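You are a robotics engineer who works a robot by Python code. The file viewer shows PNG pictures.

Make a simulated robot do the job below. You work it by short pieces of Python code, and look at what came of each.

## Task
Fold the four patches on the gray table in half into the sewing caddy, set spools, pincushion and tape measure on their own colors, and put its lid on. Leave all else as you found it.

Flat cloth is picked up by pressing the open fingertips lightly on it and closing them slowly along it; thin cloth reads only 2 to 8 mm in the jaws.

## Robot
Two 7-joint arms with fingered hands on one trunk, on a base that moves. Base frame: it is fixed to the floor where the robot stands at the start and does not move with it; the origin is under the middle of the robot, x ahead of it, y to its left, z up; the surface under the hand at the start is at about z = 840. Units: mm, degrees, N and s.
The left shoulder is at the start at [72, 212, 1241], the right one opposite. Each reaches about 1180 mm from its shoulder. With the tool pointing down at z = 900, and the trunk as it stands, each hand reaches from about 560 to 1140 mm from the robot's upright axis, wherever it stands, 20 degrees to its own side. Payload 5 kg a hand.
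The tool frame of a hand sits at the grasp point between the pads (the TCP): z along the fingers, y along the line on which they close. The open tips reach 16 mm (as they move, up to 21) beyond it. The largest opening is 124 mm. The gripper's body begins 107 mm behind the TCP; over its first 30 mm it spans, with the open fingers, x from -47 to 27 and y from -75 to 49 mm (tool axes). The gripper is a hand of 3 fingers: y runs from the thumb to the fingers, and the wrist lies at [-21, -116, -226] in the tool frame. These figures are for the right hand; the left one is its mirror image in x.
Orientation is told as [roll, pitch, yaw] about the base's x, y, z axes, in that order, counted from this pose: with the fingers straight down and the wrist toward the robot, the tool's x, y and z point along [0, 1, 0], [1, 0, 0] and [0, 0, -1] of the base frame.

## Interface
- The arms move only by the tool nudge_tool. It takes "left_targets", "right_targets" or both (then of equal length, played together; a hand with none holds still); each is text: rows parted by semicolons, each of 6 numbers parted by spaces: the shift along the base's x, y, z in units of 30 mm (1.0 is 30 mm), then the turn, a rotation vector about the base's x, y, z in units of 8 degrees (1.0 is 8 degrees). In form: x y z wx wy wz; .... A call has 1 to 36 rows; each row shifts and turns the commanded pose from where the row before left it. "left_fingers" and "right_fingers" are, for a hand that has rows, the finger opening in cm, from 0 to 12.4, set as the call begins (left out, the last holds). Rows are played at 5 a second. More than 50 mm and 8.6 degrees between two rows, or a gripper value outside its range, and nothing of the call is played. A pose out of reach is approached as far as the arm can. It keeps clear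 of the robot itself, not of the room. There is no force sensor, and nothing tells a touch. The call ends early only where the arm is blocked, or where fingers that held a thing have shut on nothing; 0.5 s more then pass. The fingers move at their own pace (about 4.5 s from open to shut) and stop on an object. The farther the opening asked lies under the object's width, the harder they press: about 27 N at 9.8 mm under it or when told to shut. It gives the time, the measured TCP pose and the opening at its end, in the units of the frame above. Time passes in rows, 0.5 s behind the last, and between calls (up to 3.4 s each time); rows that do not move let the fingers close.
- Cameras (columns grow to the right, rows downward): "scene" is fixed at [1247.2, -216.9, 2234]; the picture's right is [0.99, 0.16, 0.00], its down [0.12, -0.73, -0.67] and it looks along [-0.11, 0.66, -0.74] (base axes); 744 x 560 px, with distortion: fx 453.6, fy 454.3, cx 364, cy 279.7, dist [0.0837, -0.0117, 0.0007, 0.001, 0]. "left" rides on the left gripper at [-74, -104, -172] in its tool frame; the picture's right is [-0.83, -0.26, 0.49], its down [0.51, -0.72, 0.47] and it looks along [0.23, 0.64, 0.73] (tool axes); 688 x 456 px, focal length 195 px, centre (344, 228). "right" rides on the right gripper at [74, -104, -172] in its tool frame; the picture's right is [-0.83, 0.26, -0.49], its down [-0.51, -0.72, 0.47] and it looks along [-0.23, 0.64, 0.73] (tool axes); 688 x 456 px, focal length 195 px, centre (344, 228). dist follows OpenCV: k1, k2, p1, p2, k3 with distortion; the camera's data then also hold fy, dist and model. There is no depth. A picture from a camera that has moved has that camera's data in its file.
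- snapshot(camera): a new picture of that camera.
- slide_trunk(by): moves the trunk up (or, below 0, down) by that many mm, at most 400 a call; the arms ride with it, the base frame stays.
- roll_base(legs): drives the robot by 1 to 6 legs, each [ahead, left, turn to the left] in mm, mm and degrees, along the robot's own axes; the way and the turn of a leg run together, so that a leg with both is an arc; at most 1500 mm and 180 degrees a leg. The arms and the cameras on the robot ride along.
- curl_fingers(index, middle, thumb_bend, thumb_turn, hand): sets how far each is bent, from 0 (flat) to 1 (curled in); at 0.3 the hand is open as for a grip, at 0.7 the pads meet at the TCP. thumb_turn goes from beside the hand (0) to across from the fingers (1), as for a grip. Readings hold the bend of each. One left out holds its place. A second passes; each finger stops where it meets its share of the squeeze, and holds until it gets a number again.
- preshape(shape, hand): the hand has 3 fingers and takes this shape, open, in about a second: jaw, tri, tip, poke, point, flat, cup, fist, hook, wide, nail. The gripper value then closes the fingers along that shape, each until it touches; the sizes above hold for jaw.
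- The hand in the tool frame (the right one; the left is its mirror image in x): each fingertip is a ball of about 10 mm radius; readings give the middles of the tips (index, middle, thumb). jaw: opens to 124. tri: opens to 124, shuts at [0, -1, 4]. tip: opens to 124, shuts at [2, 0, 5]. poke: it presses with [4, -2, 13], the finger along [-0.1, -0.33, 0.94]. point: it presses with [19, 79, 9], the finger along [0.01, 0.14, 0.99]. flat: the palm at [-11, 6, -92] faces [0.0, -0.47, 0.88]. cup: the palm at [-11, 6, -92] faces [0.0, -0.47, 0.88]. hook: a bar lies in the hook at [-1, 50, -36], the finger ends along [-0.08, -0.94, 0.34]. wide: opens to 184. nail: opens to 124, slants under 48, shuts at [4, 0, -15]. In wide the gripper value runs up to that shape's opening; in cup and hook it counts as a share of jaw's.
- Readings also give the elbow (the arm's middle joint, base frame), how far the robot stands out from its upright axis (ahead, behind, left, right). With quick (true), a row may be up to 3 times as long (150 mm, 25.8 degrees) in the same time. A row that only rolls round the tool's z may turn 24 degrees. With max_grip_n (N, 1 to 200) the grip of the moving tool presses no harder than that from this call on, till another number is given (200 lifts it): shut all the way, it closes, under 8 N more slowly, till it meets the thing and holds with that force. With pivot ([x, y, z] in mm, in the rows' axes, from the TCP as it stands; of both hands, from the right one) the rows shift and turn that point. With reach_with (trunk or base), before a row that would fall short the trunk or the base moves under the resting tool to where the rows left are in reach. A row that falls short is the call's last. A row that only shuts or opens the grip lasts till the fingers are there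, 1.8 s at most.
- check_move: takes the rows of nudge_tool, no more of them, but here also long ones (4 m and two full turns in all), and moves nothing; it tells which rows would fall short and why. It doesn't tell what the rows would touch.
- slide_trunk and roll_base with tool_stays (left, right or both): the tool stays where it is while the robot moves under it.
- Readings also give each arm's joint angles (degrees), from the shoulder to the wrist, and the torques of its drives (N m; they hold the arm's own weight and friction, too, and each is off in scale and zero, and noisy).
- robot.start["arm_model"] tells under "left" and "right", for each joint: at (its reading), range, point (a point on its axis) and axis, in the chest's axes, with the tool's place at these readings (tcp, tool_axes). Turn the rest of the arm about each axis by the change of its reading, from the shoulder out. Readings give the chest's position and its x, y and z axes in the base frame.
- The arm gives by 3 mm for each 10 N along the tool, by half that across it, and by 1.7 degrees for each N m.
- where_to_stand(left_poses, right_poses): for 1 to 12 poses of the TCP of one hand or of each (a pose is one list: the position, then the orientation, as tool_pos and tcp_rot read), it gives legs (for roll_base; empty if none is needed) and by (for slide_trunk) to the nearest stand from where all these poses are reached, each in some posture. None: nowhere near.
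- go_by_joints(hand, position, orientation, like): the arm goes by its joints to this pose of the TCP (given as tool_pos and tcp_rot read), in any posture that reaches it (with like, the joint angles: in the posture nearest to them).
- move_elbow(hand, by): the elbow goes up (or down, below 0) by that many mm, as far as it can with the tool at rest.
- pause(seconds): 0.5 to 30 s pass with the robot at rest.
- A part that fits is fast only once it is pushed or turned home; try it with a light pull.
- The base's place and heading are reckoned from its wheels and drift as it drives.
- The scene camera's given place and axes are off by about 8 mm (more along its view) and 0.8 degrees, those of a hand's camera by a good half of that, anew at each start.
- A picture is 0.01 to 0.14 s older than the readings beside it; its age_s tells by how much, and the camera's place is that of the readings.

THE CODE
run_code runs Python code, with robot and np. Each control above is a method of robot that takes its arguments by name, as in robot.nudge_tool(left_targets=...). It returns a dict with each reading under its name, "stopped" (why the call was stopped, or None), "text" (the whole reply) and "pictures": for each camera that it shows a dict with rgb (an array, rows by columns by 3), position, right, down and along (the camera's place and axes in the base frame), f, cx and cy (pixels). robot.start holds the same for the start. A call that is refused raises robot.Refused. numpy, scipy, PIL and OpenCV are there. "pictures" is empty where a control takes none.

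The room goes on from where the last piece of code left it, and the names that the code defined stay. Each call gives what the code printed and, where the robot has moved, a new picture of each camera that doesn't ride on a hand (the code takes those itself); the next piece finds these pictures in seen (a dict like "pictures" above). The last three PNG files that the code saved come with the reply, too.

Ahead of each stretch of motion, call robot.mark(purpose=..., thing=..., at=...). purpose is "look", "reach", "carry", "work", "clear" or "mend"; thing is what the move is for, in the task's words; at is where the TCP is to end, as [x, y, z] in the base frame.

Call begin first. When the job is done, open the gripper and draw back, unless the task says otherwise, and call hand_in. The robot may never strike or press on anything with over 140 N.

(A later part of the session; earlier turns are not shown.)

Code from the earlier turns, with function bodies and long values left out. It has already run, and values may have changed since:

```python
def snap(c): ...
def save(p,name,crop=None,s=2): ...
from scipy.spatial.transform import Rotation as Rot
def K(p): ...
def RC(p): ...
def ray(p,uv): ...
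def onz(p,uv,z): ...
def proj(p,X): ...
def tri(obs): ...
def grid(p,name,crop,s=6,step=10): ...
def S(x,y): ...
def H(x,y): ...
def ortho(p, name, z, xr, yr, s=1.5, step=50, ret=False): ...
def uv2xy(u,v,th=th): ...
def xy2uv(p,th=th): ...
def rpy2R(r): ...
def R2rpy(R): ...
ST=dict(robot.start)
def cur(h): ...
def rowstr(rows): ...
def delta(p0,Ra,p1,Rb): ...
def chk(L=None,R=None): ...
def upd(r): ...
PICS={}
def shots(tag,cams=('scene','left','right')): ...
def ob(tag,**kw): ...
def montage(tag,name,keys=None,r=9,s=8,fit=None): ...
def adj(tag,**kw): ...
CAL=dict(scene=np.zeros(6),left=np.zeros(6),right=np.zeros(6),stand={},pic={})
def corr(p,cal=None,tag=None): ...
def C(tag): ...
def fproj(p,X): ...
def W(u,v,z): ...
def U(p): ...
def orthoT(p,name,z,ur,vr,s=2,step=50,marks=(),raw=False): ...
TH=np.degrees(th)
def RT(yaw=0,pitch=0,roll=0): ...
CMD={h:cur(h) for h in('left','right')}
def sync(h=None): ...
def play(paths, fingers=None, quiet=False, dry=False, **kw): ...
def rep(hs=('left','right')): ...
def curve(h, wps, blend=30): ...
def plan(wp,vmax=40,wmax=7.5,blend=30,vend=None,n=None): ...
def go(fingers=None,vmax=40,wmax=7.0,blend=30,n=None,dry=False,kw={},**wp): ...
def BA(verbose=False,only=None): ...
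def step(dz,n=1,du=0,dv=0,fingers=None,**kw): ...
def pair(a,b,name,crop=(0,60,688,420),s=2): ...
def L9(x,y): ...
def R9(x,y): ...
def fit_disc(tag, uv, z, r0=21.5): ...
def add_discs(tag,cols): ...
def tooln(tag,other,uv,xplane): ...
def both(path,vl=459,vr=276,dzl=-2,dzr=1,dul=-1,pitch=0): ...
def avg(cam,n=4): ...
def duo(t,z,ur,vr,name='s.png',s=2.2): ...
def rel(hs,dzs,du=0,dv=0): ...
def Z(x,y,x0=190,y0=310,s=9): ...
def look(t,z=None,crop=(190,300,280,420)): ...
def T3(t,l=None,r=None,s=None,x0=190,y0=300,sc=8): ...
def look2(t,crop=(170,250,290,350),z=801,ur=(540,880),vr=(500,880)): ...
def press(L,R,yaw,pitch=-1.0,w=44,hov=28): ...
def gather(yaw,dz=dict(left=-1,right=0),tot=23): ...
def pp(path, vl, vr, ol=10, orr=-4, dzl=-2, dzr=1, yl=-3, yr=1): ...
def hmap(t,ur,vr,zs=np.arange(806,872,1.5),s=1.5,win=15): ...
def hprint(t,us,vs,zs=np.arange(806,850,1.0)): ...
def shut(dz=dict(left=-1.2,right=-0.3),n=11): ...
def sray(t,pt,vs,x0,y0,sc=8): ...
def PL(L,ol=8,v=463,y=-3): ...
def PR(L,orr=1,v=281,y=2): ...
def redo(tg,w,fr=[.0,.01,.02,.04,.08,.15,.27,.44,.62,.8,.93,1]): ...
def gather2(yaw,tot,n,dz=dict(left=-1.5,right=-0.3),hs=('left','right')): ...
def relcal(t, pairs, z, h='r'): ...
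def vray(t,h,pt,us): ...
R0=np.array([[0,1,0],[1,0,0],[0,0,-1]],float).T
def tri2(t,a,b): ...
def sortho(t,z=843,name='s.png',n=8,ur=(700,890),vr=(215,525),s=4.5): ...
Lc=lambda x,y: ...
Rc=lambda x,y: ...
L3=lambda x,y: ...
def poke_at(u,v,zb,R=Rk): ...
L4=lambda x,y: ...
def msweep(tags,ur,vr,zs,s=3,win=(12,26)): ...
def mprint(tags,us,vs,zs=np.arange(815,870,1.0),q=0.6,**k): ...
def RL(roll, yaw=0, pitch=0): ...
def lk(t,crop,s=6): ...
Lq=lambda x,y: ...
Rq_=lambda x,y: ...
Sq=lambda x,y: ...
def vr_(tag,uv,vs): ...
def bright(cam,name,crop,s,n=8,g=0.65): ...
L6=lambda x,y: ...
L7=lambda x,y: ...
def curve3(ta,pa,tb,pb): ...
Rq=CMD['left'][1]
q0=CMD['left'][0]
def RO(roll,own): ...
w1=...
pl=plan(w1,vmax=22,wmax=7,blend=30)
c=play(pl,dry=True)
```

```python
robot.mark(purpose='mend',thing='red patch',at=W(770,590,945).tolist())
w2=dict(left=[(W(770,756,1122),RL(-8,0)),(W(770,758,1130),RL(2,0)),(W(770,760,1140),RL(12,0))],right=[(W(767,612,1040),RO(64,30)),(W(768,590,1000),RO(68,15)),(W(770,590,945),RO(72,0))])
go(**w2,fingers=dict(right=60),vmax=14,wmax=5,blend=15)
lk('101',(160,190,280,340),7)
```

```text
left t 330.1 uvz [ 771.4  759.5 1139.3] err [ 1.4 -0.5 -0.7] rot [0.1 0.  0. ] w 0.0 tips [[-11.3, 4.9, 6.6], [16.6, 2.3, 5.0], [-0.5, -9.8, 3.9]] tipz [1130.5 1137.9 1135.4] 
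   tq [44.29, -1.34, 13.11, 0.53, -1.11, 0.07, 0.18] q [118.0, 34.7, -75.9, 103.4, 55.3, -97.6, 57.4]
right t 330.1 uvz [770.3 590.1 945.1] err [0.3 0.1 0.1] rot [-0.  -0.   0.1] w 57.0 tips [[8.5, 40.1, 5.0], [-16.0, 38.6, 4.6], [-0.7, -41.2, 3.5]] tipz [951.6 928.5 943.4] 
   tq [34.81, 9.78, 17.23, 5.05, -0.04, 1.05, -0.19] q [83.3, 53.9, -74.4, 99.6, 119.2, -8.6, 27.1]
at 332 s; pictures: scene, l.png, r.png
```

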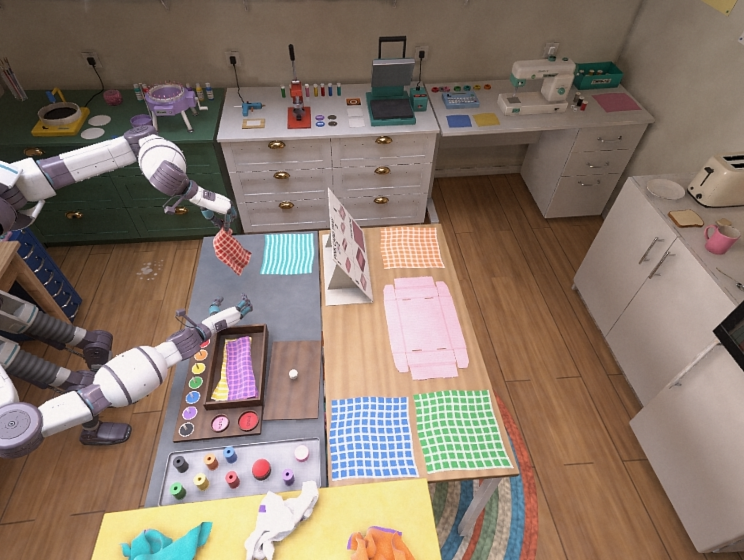

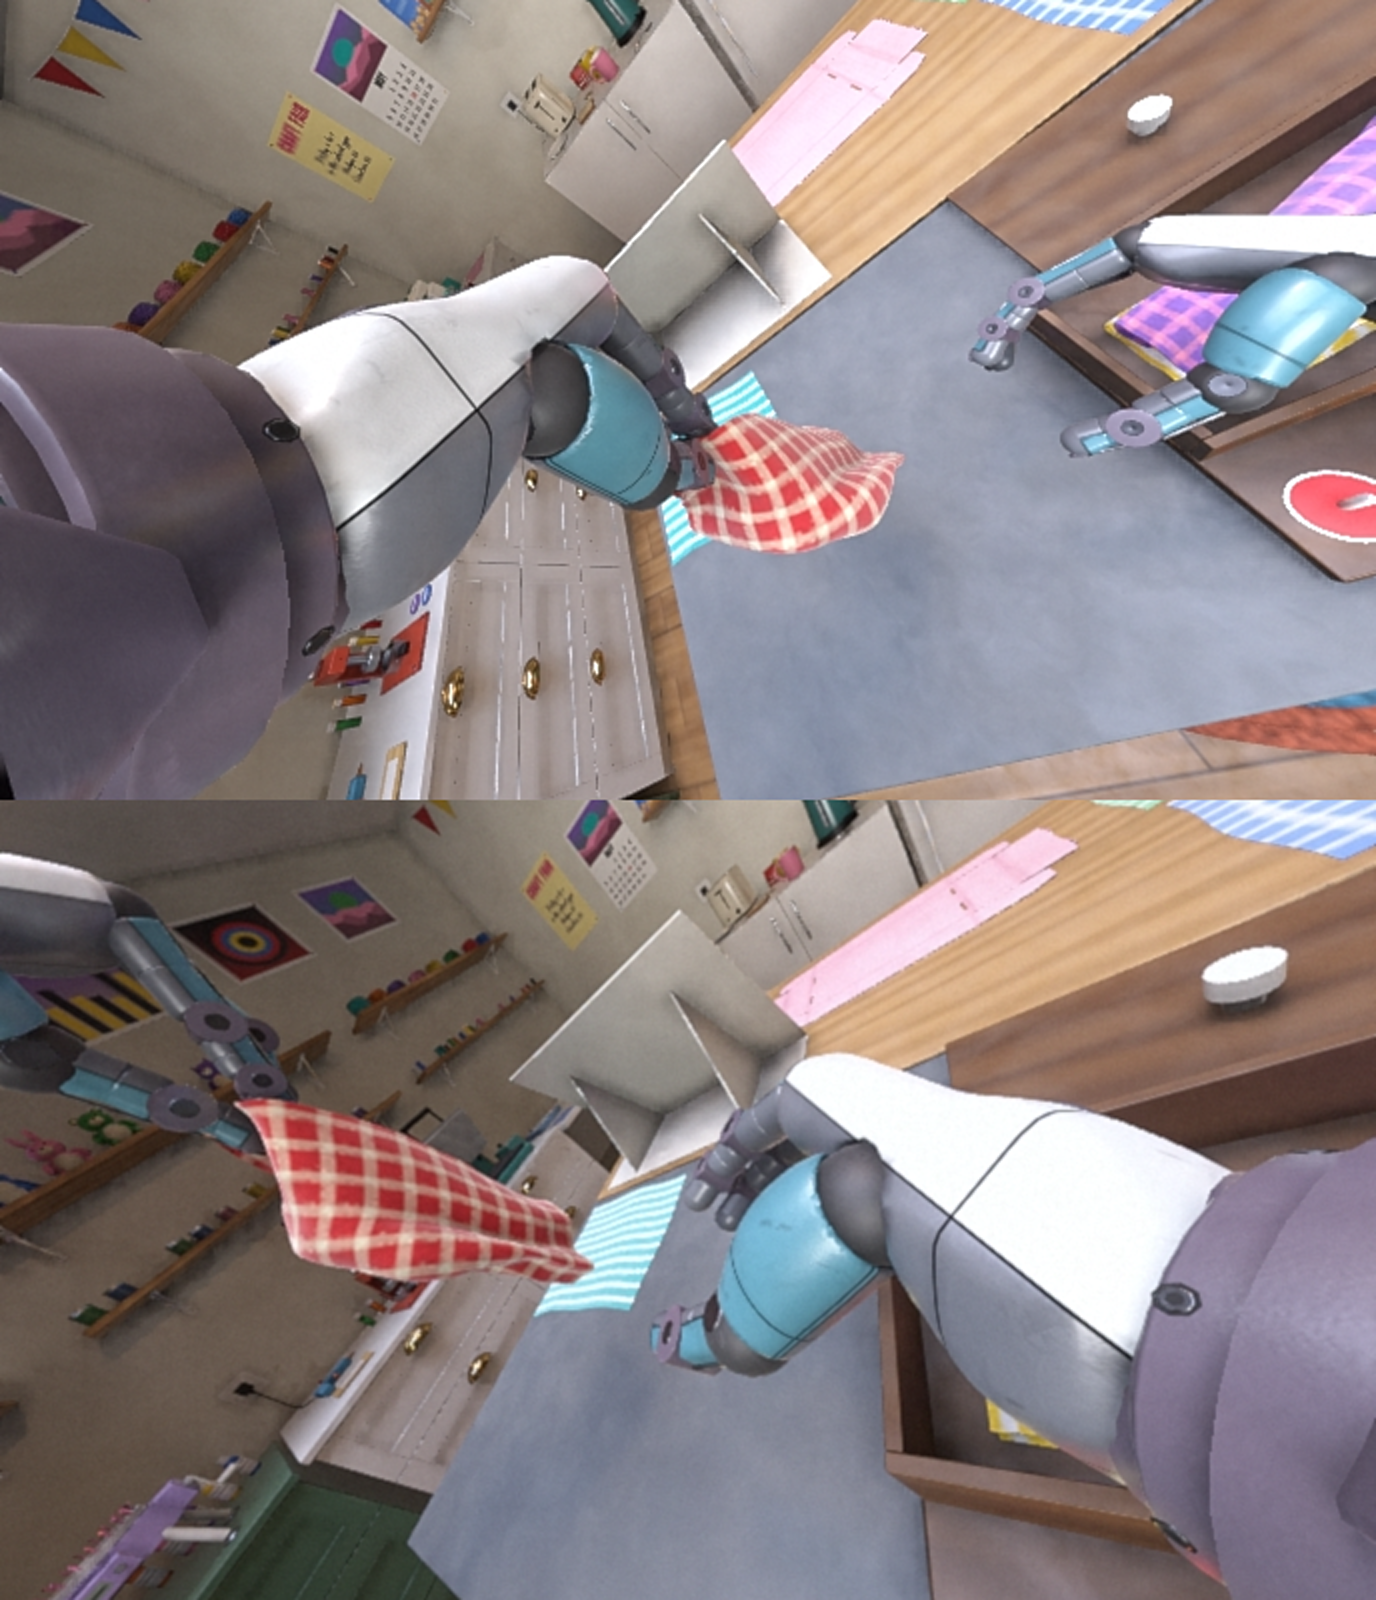

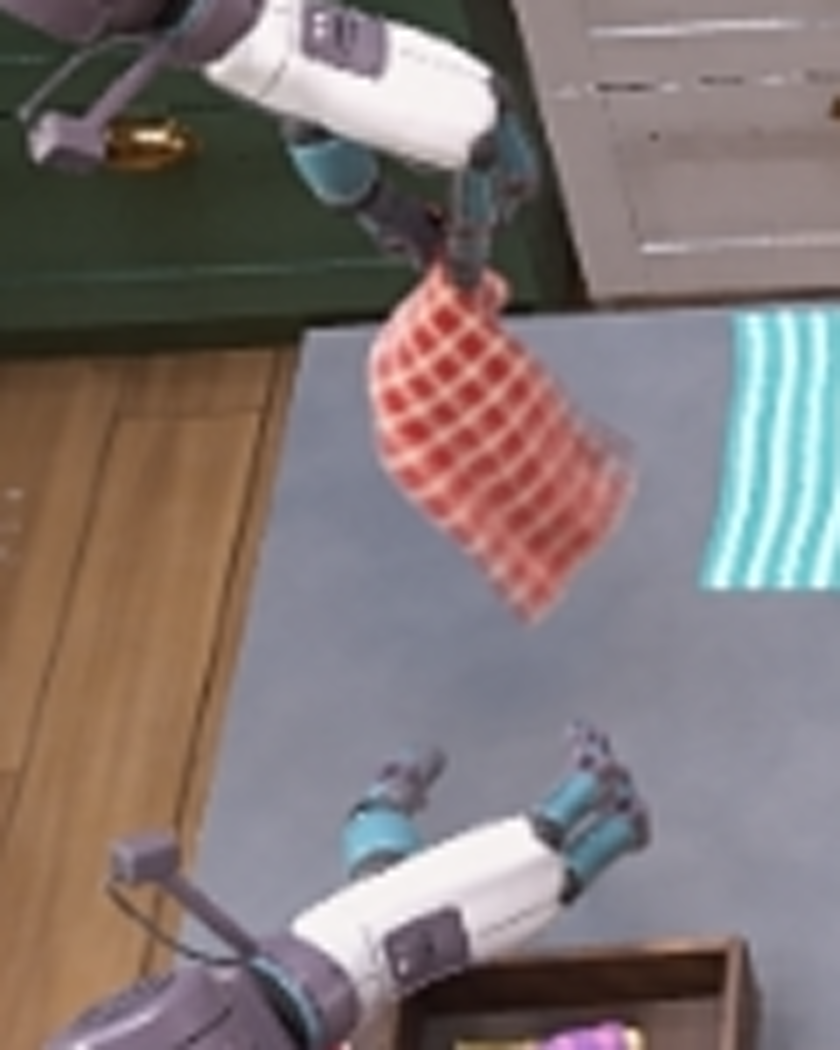

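```python
import inspect
lk('102',(160,190,290,330),7)
rep()
save(PICS['102s'],'s.png',s=2)
```

```text
left t 330.1 uvz [ 771.4  759.5 1139.3] err [ 1.4 -0.5 -0.7] rot [0.1 0.  0. ] w 0.0 tips [[-11.3, 4.9, 6.6], [16.6, 2.3, 5.0], [-0.5, -9.8, 3.9]] tipz [1130.5 1137.9 1135.4] 
   tq [44.29, -1.34, 13.11, 0.53, -1.11, 0.07, 0.18] q [118.0, 34.7, -75.9, 103.4, 55.3, -97.6, 57.4]
right t 330.1 uvz [770.3 590.1 945.1] err [0.3 0.1 0.1] rot [-0.  -0.   0.1] w 57.0 tips [[8.5, 40.1, 5.0], [-16.0, 38.6, 4.6], [-0.7, -41.2, 3.5]] tipz [951.6 928.5 943.4] 
   tq [34.81, 9.78, 17.23, 5.05, -0.04, 1.05, -0.19] q [83.3, 53.9, -74.4, 99.6, 119.2, -8.6, 27.1]
at 338 s; pictures: l.png, r.png, s.png
```

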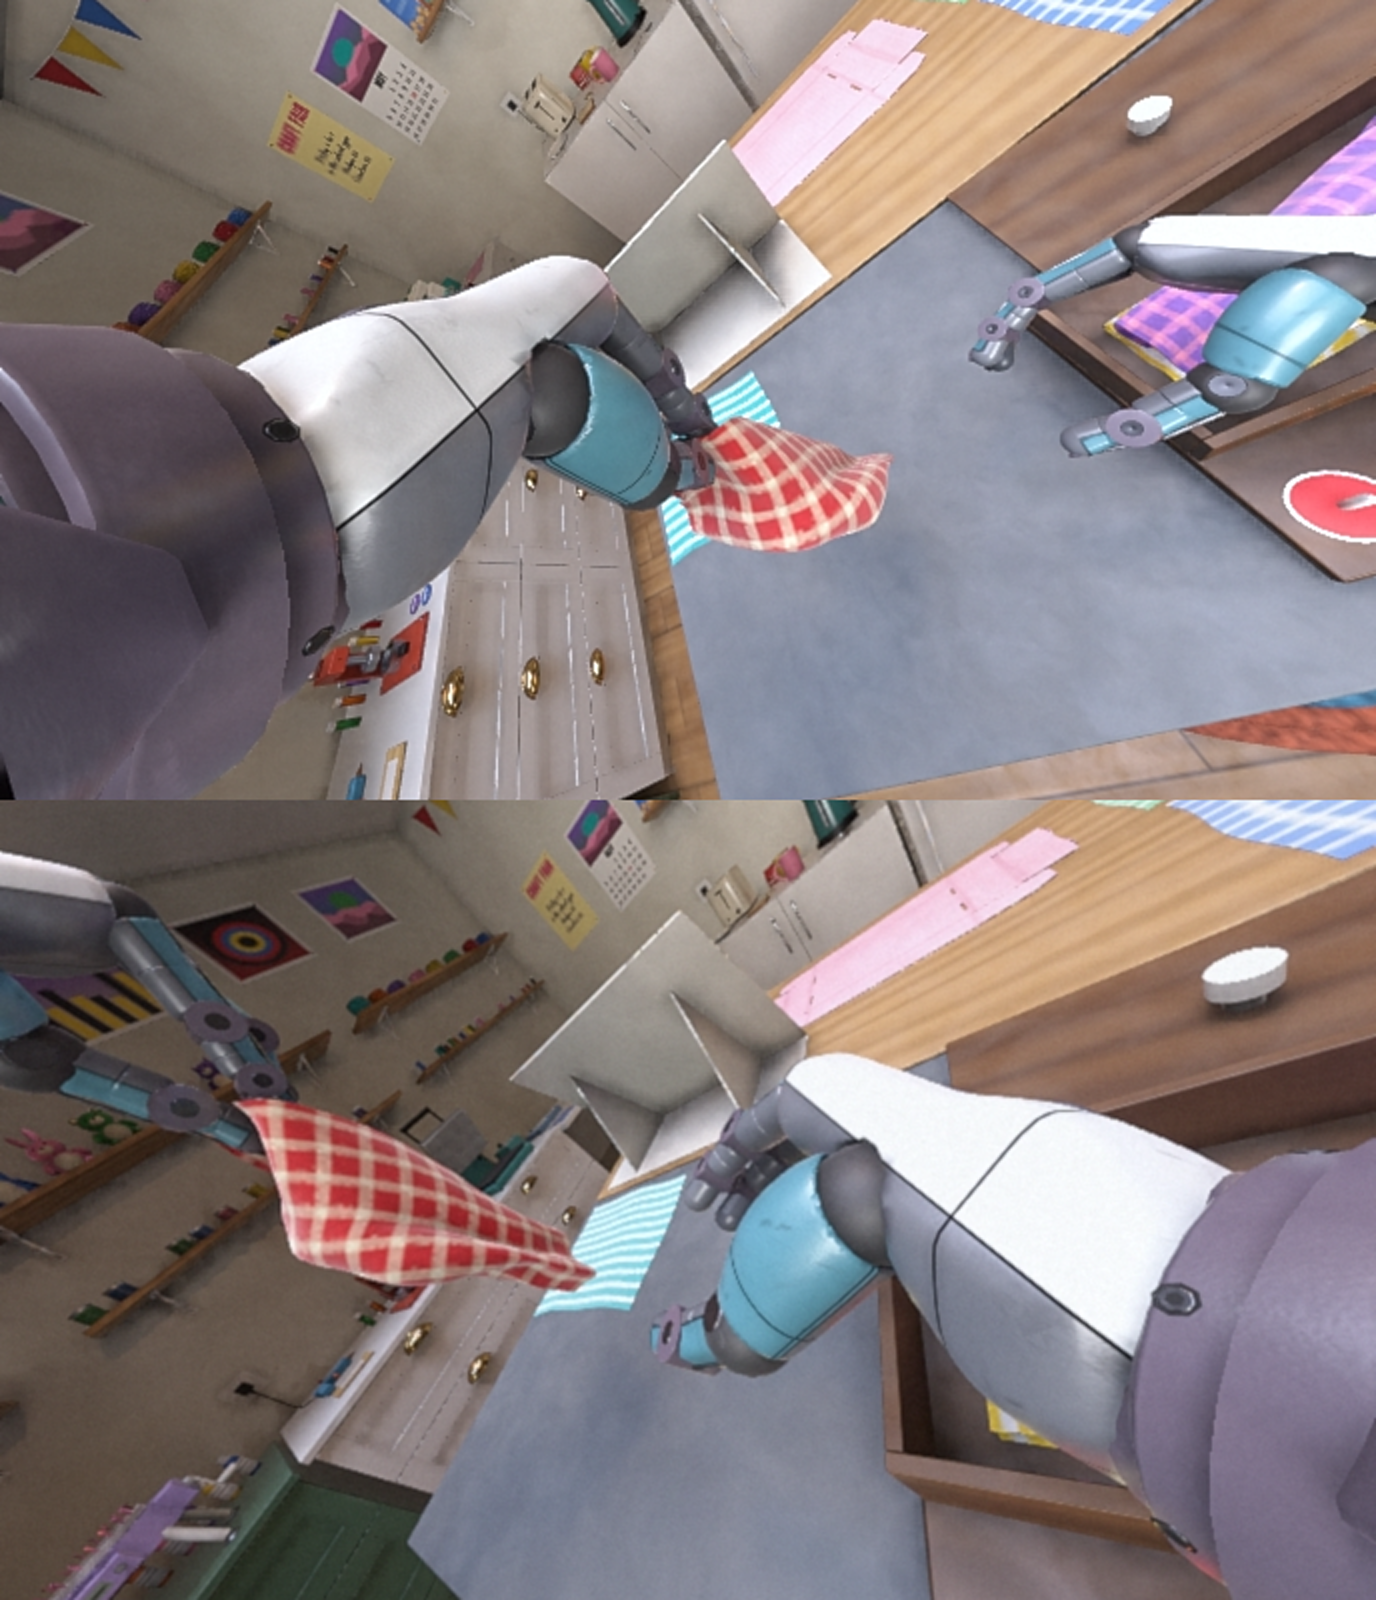

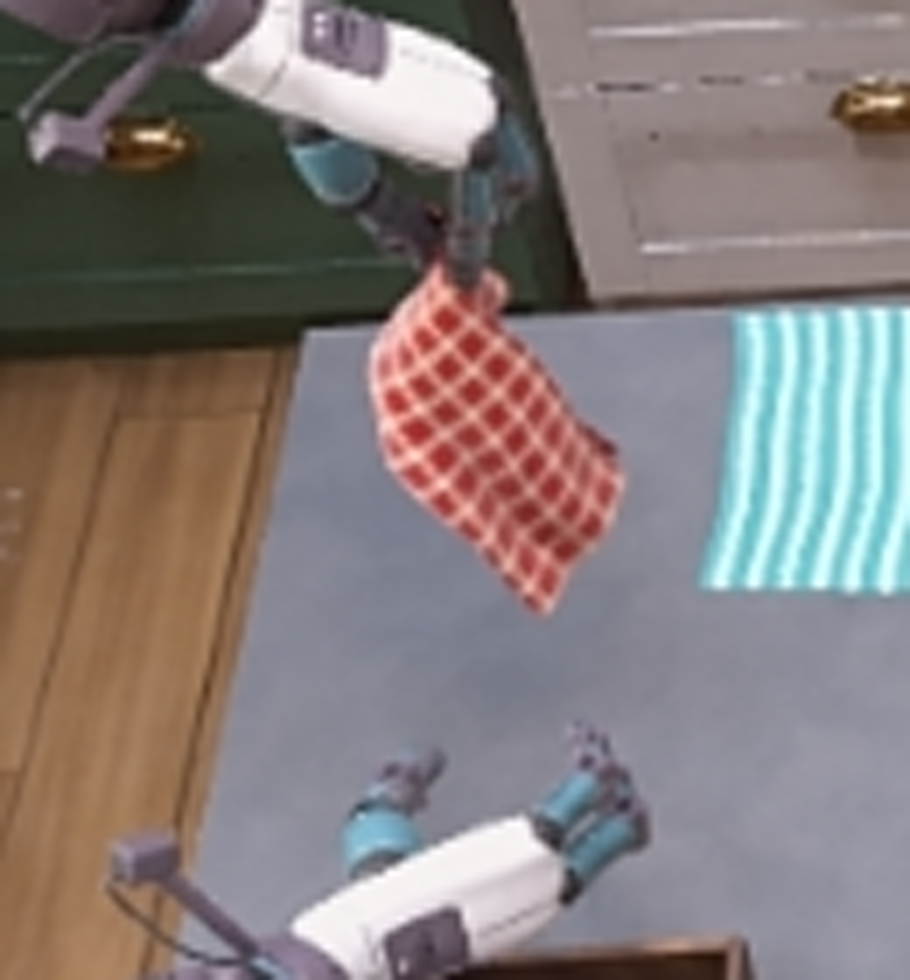

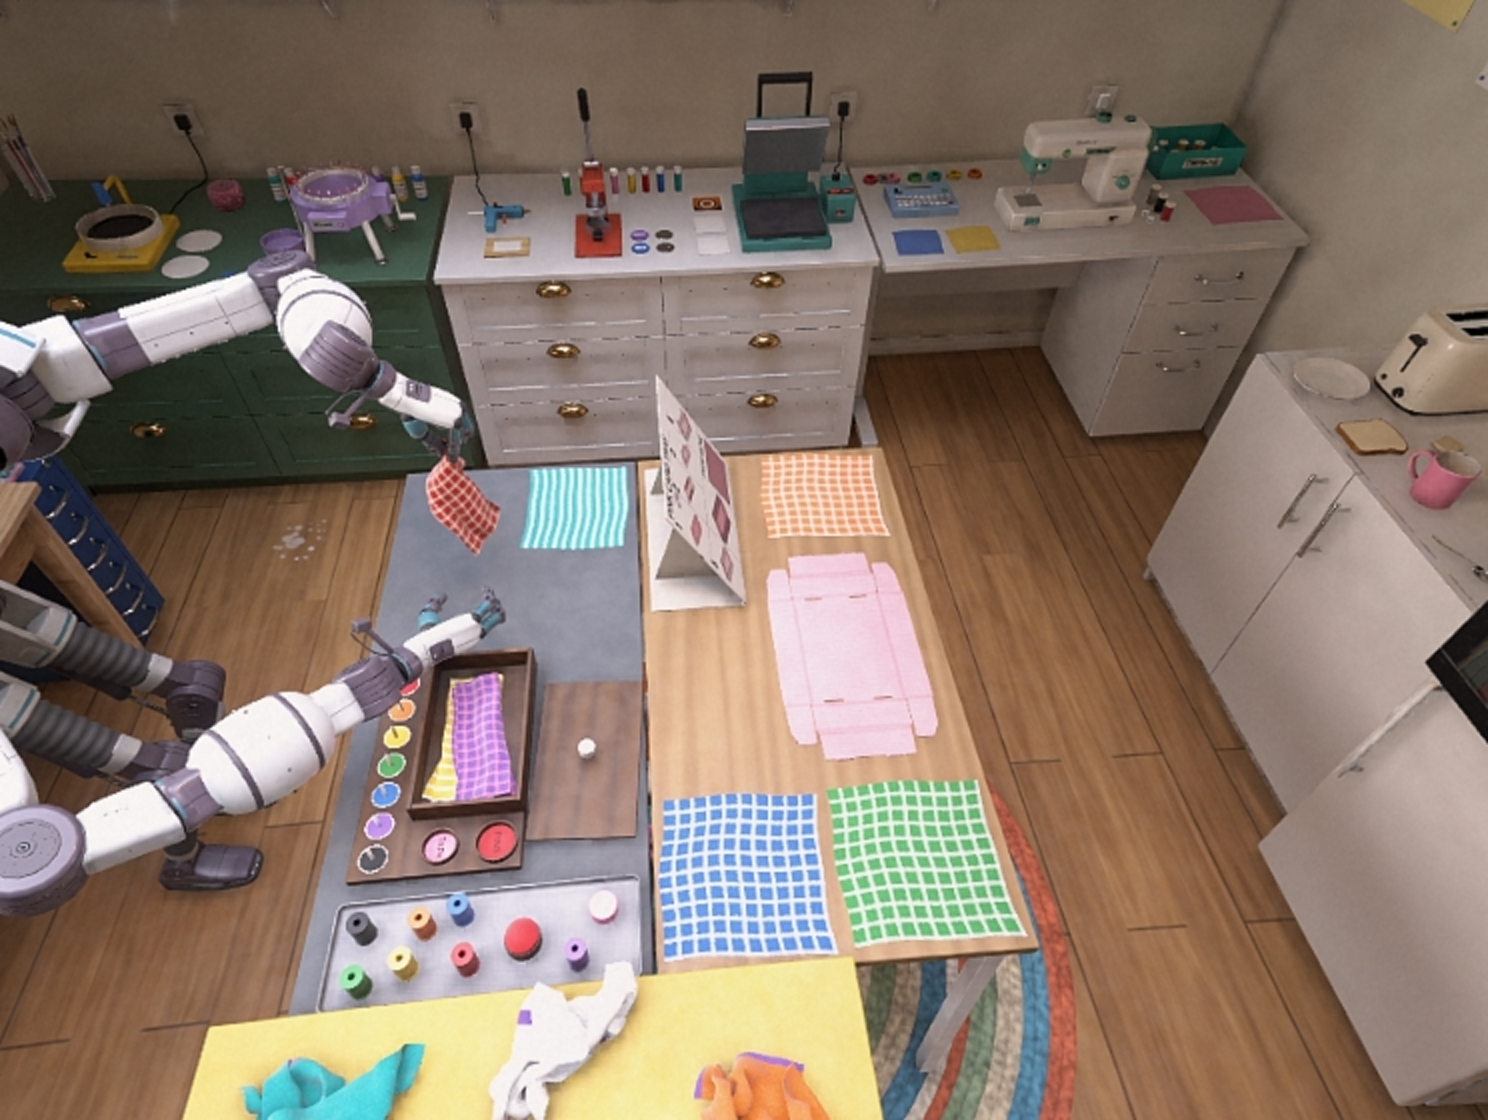

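```python
a=np.asarray(avg('left',4)['rgb'] if isinstance(avg('left',1),dict) else avg('left',4))
print(a.shape)
save(avg('left',4),'l.png',(320,220,480,340),7)
save(avg('right',4),'r.png',(100,170,340,310),5)
save(avg('scene',8),'s.png',(205,215,265,285),14)
```

```text
(456, 688, 3)
at 338 s; pictures: l.png, r.png, s.png
```

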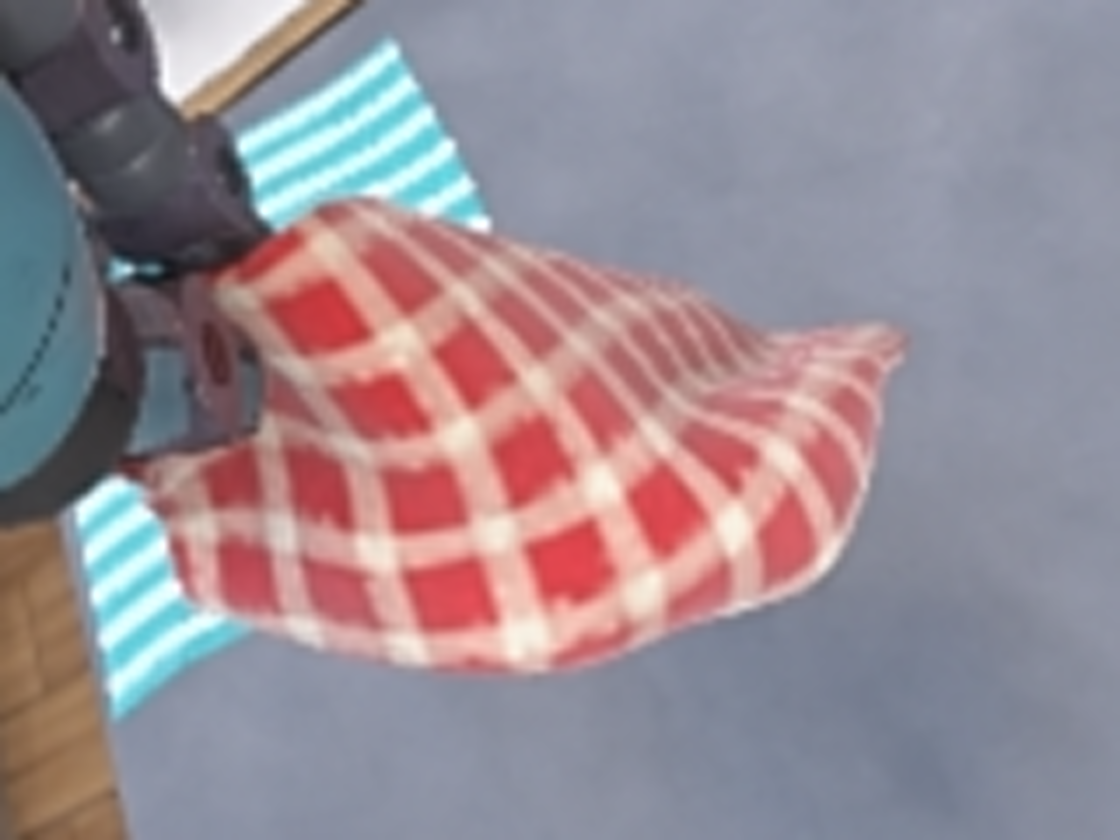

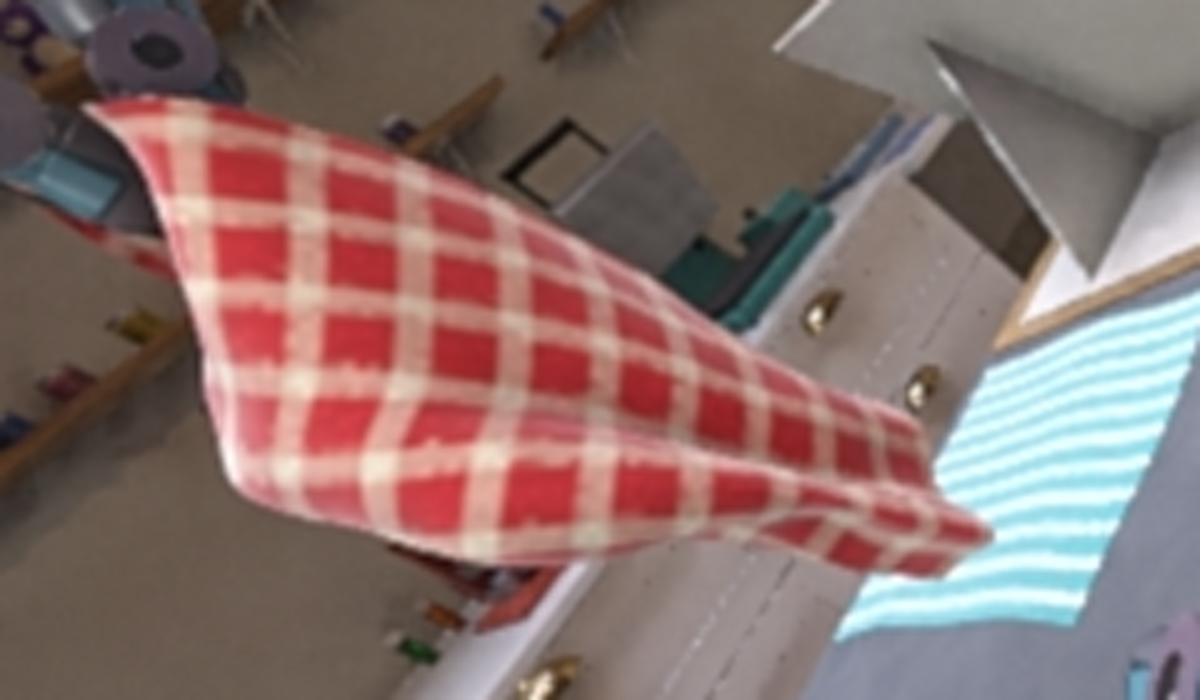

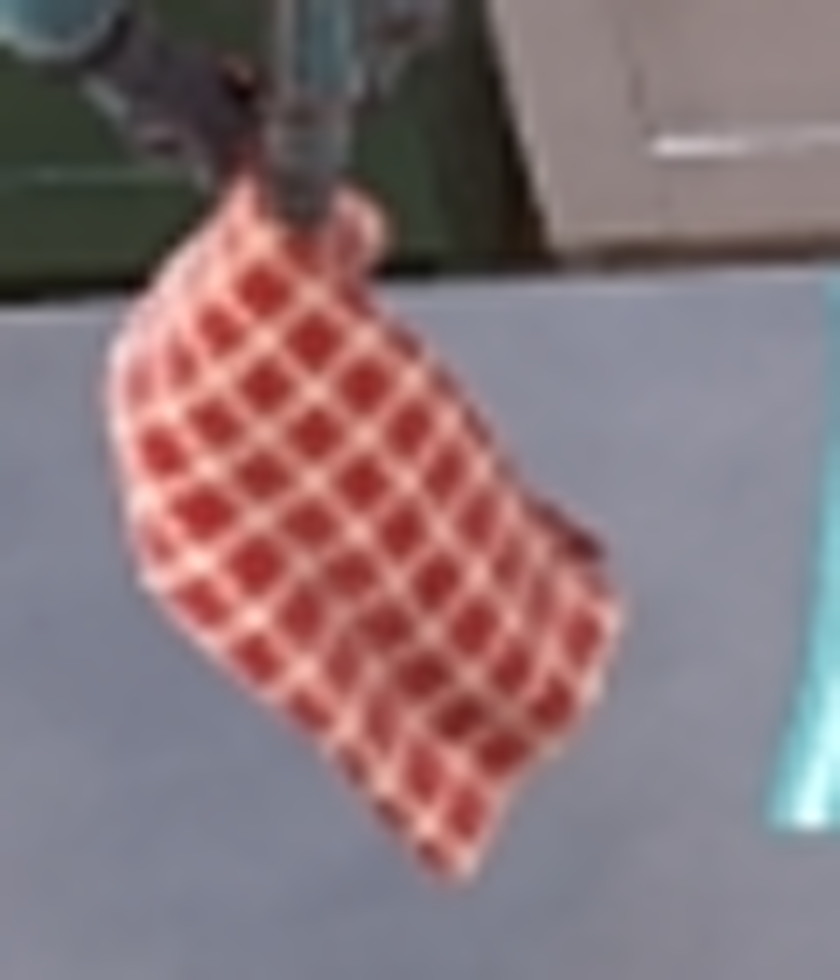

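```python
S=lambda x,y:(C('102s'),Z(x,y,205,215,14))
Lp=lambda x,y:(C('102l'),Z(x,y,320,220,7))
Rp=lambda x,y:(C('102r'),Z(x,y,100,170,5))
def tt(*o):
    X,e=tri(list(o));print(np.round(U(X),1),np.round(e,1).tolist());return U(X)
tt(S(455,885),Lp(908,340),Rp(992,538))
tt(S(455,885),Lp(908,340))
tt(S(455,885),Rp(992,538))
print('cornerA');tt(S(625,610),Rp(918,415))
print('top corner');tt(S(250,175),Rp(88,105),Lp(215,280));tt(Rp(88,105),Lp(215,280));tt(Rp(88,105),Lp(350,200))
print('fold top');tt(S(110,370),Rp(232,480),Lp(530,670));tt(Rp(232,480),Lp(530,670));tt(S(110,370),Rp(232,480))
tt(S(145,580),Rp(480,562),Lp(820,570))
for t in 'lr':print(U(C('102'+t)['position']))
print(U(C('102s')['position']))
print(sray('102',(605,555),[780,800,820,840,860],205,215,14))
print(sray('102',(625,610),[780,800,820,840,860],205,215,14))
```

```text
[779.8 693.4 936.2] [[-0.9, -0.9], [-0.1, 0.7], [3.7, -1.6]]
[782.1 693.1 931.4] [[0.0, -0.0], [0.1, 0.0]]
[779.5 696.  934.4] [[-0.8, -1.1], [3.5, -0.5]]
cornerA
[827.8 769.8 952.2] [[0.6, 0.7], [-2.0, 0.3]]
top corner
[ 766.6  744.2 1147.6] [[-1.2, -0.7], [6.6, -2.1], [1.0, 1.3]]
[ 763.9  743.8 1150.1] [[1.2, -2.5], [0.5, 2.8]]
[ 760.4  722.  1145.7] [[2.7, -6.3], [1.4, 6.7]]
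fold top
[ 717.2  751.2 1078.9] [[-0.5, -1.0], [4.4, -1.6], [2.5, 0.9]]
[ 716.4  752.8 1081.1] [[1.5, -1.9], [0.7, 2.1]]
[ 716.4  747.7 1079. ] [[-0.9, -0.3], [4.0, -1.6]]
[ 720.   715.1 1035.1] [[-0.5, -0.5], [4.3, -3.3], [1.7, 2.3]]
[ 666.6  652.9 1298.3]
[ 668.2  455.3 1064.8]
[1151.3 -509.7 2231.8]
[[822.3, 780.0, 968.1], [817.2, 800.0, 948.5], [812.1, 820.0, 928.9], [807.0, 840.0, 909.3], [801.9, 860.0, 889.7]]
[[823.8, 780.0, 946.1], [818.7, 800.0, 926.2], [813.6, 820.0, 906.2], [808.5, 840.0, 886.3], [803.5, 860.0, 866.4]]
at 338 s; pictures: none, as the robot has not moved
```

```python
for roll,yaw,v in [(55,-30,800),(60,-20,800),(60,-10,820),(60,0,850),(65,-30,780),(60,-45,780)]:
    print(roll,yaw,v,end=' ');go(left=[(W(800,v,1160),RL(roll,yaw))],dry=True)
am=robot.start['arm_model']
for h in ['left','right']:
    print(h,am[h] if not isinstance(am[h],dict) else {k:(v if k!='joints' else '') for k,v in am[h].items()})
print([k for k in ST])
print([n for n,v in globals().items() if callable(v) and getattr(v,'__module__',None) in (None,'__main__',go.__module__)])
```

```text
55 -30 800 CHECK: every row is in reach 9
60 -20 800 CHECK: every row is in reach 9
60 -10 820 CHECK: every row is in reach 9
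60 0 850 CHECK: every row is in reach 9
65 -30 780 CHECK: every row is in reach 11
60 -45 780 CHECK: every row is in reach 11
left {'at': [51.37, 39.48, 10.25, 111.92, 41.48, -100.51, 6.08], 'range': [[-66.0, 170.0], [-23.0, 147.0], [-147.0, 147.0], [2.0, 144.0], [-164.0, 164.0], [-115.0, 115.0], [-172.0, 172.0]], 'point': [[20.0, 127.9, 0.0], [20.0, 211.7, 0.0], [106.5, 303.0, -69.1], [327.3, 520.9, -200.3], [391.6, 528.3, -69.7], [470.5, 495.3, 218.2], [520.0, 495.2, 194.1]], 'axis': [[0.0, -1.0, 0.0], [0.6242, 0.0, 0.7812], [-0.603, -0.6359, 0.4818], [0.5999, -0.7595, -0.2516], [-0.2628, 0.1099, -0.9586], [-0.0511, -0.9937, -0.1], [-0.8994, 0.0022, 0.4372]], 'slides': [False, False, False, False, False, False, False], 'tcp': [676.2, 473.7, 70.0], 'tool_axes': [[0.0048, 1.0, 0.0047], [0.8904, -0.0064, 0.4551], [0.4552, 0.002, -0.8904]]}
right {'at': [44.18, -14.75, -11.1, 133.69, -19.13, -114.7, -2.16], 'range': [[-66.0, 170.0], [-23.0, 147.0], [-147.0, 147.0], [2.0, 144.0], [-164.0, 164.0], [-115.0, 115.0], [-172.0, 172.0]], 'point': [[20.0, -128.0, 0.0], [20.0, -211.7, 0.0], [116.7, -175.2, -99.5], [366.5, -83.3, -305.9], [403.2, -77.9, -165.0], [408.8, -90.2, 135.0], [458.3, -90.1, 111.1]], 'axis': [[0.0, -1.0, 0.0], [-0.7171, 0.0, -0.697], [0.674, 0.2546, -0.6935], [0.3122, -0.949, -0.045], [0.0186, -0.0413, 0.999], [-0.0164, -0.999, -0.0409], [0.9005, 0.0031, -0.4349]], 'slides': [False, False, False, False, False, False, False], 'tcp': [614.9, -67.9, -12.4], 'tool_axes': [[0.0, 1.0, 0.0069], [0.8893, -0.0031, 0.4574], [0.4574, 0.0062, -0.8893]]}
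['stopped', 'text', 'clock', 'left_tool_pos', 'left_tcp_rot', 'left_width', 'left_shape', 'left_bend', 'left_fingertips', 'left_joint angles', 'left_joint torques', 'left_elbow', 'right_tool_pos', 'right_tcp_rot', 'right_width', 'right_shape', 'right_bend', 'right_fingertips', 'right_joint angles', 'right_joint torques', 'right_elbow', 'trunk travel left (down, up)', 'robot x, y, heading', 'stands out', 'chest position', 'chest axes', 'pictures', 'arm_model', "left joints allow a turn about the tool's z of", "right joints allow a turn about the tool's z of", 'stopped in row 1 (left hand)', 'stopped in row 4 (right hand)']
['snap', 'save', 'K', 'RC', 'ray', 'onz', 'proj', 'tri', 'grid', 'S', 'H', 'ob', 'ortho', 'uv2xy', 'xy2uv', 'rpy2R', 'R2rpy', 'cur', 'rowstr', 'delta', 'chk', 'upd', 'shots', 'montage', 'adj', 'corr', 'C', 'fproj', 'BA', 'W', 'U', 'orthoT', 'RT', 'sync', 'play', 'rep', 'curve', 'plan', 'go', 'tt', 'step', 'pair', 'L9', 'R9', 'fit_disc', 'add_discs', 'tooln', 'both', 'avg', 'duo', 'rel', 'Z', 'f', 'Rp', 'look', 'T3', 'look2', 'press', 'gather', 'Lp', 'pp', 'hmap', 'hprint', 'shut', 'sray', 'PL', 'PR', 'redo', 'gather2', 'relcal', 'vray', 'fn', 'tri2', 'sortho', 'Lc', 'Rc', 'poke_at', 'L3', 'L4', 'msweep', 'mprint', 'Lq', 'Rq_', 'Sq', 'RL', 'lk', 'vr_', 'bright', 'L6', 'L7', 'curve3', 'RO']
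at 338 s; pictures: scene
```

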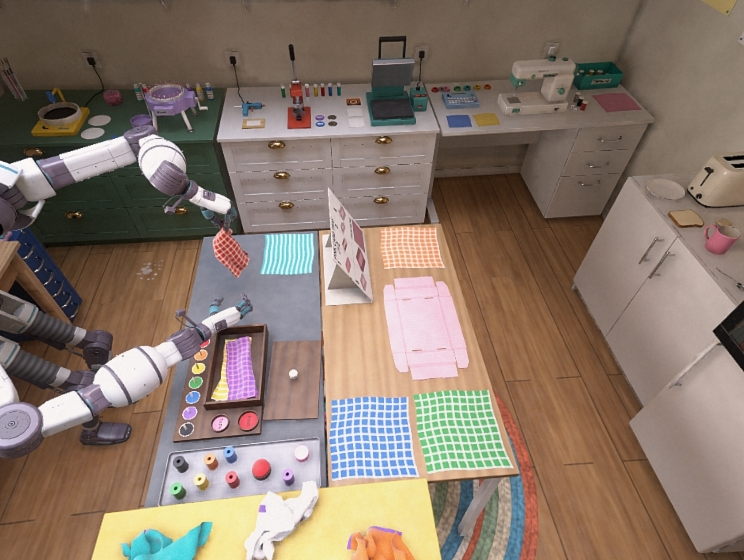

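```python
robot.mark(purpose='work',thing='red patch',at=W(790,790,1165).tolist())
go(left=[(W(790,790,1165),RL(62,-25))],wmax=6)
lk('103',(160,170,290,330),7)
```

```text
left t 340.2 uvz [ 791.5  789.2 1164.8] err [ 1.5 -0.8 -0.2] rot [-0.1  0.   0. ] w 0.0 tips [[-11.3, 4.9, 6.6], [16.6, 2.3, 5.0], [-0.5, -9.8, 3.9]] tipz [1151.7 1177.1 1162.5] 
   tq [42.58, -2.05, 13.16, -2.09, -1.65, -0.76, 0.22] q [128.5, 30.6, -97.6, 109.7, 32.1, -99.5, 27.0]
at 342 s; pictures: scene, l.png, r.png
```

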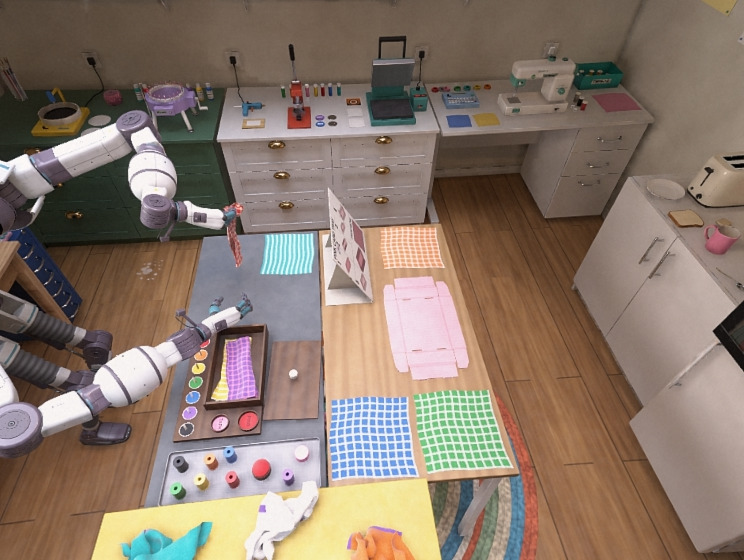

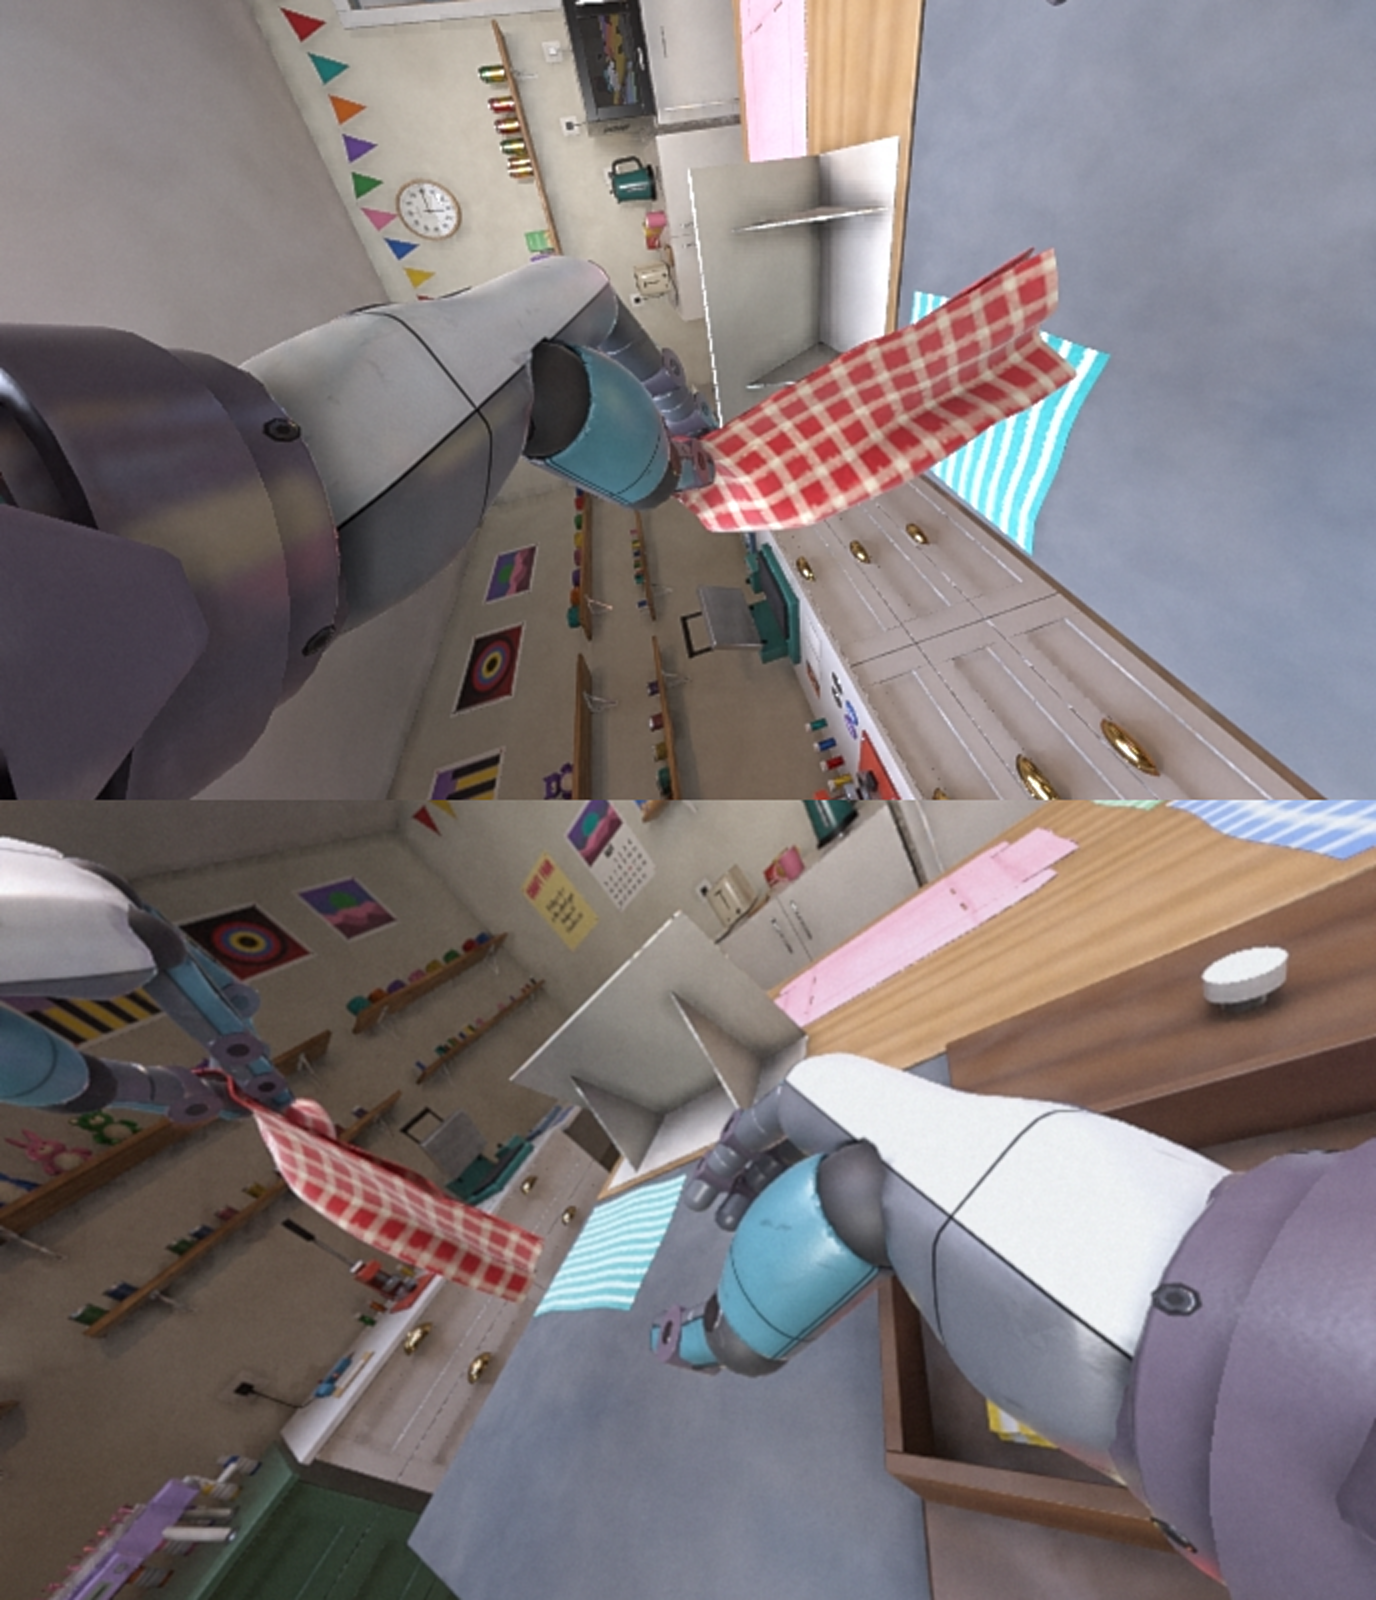

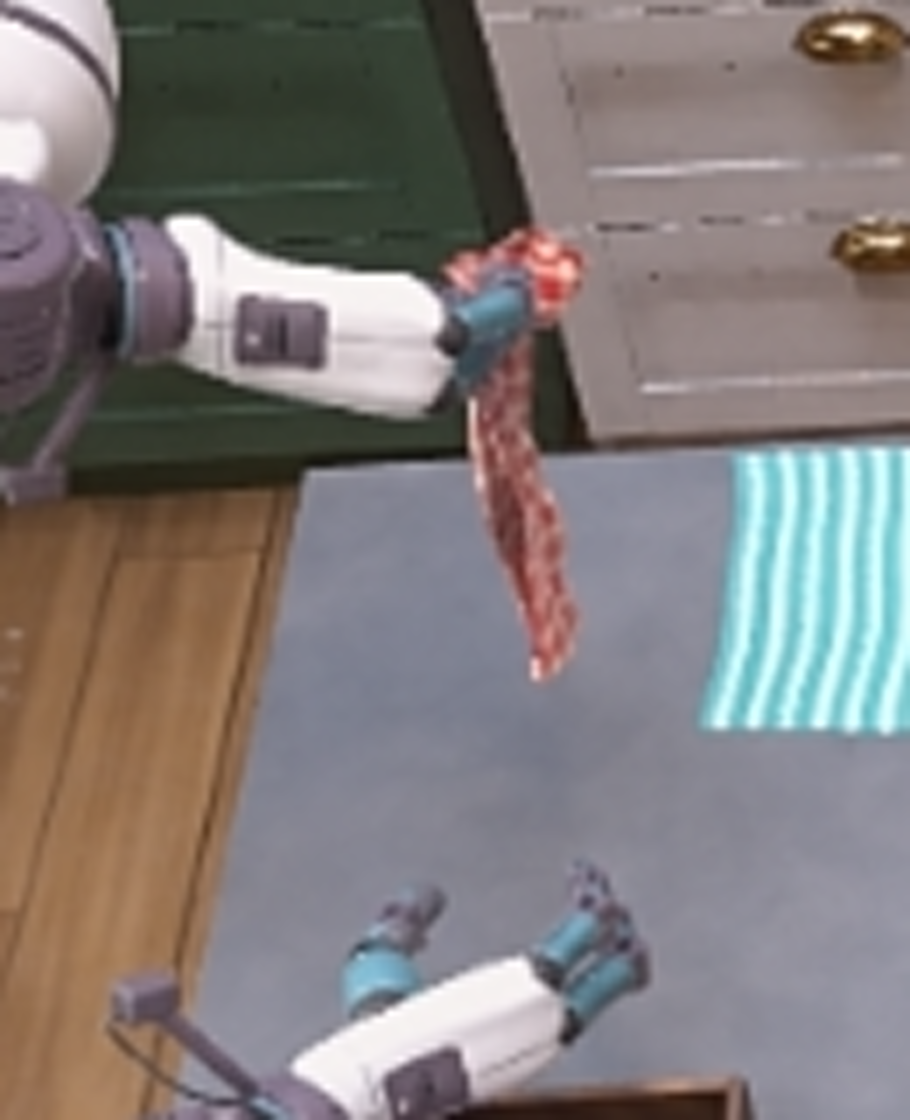

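```python
shots('104')
for h in'lr':CAL['pic'].setdefault('104'+h,CAL['pic']['9'+h])
save(avg('left',4),'l.png',(330,140,560,320),6)
save(avg('right',4),'r.png',(90,160,300,310),6)
save(avg('scene',8),'s.png',(205,195,265,275),14)
```

```text
at 342 s; pictures: l.png, r.png, s.png
```

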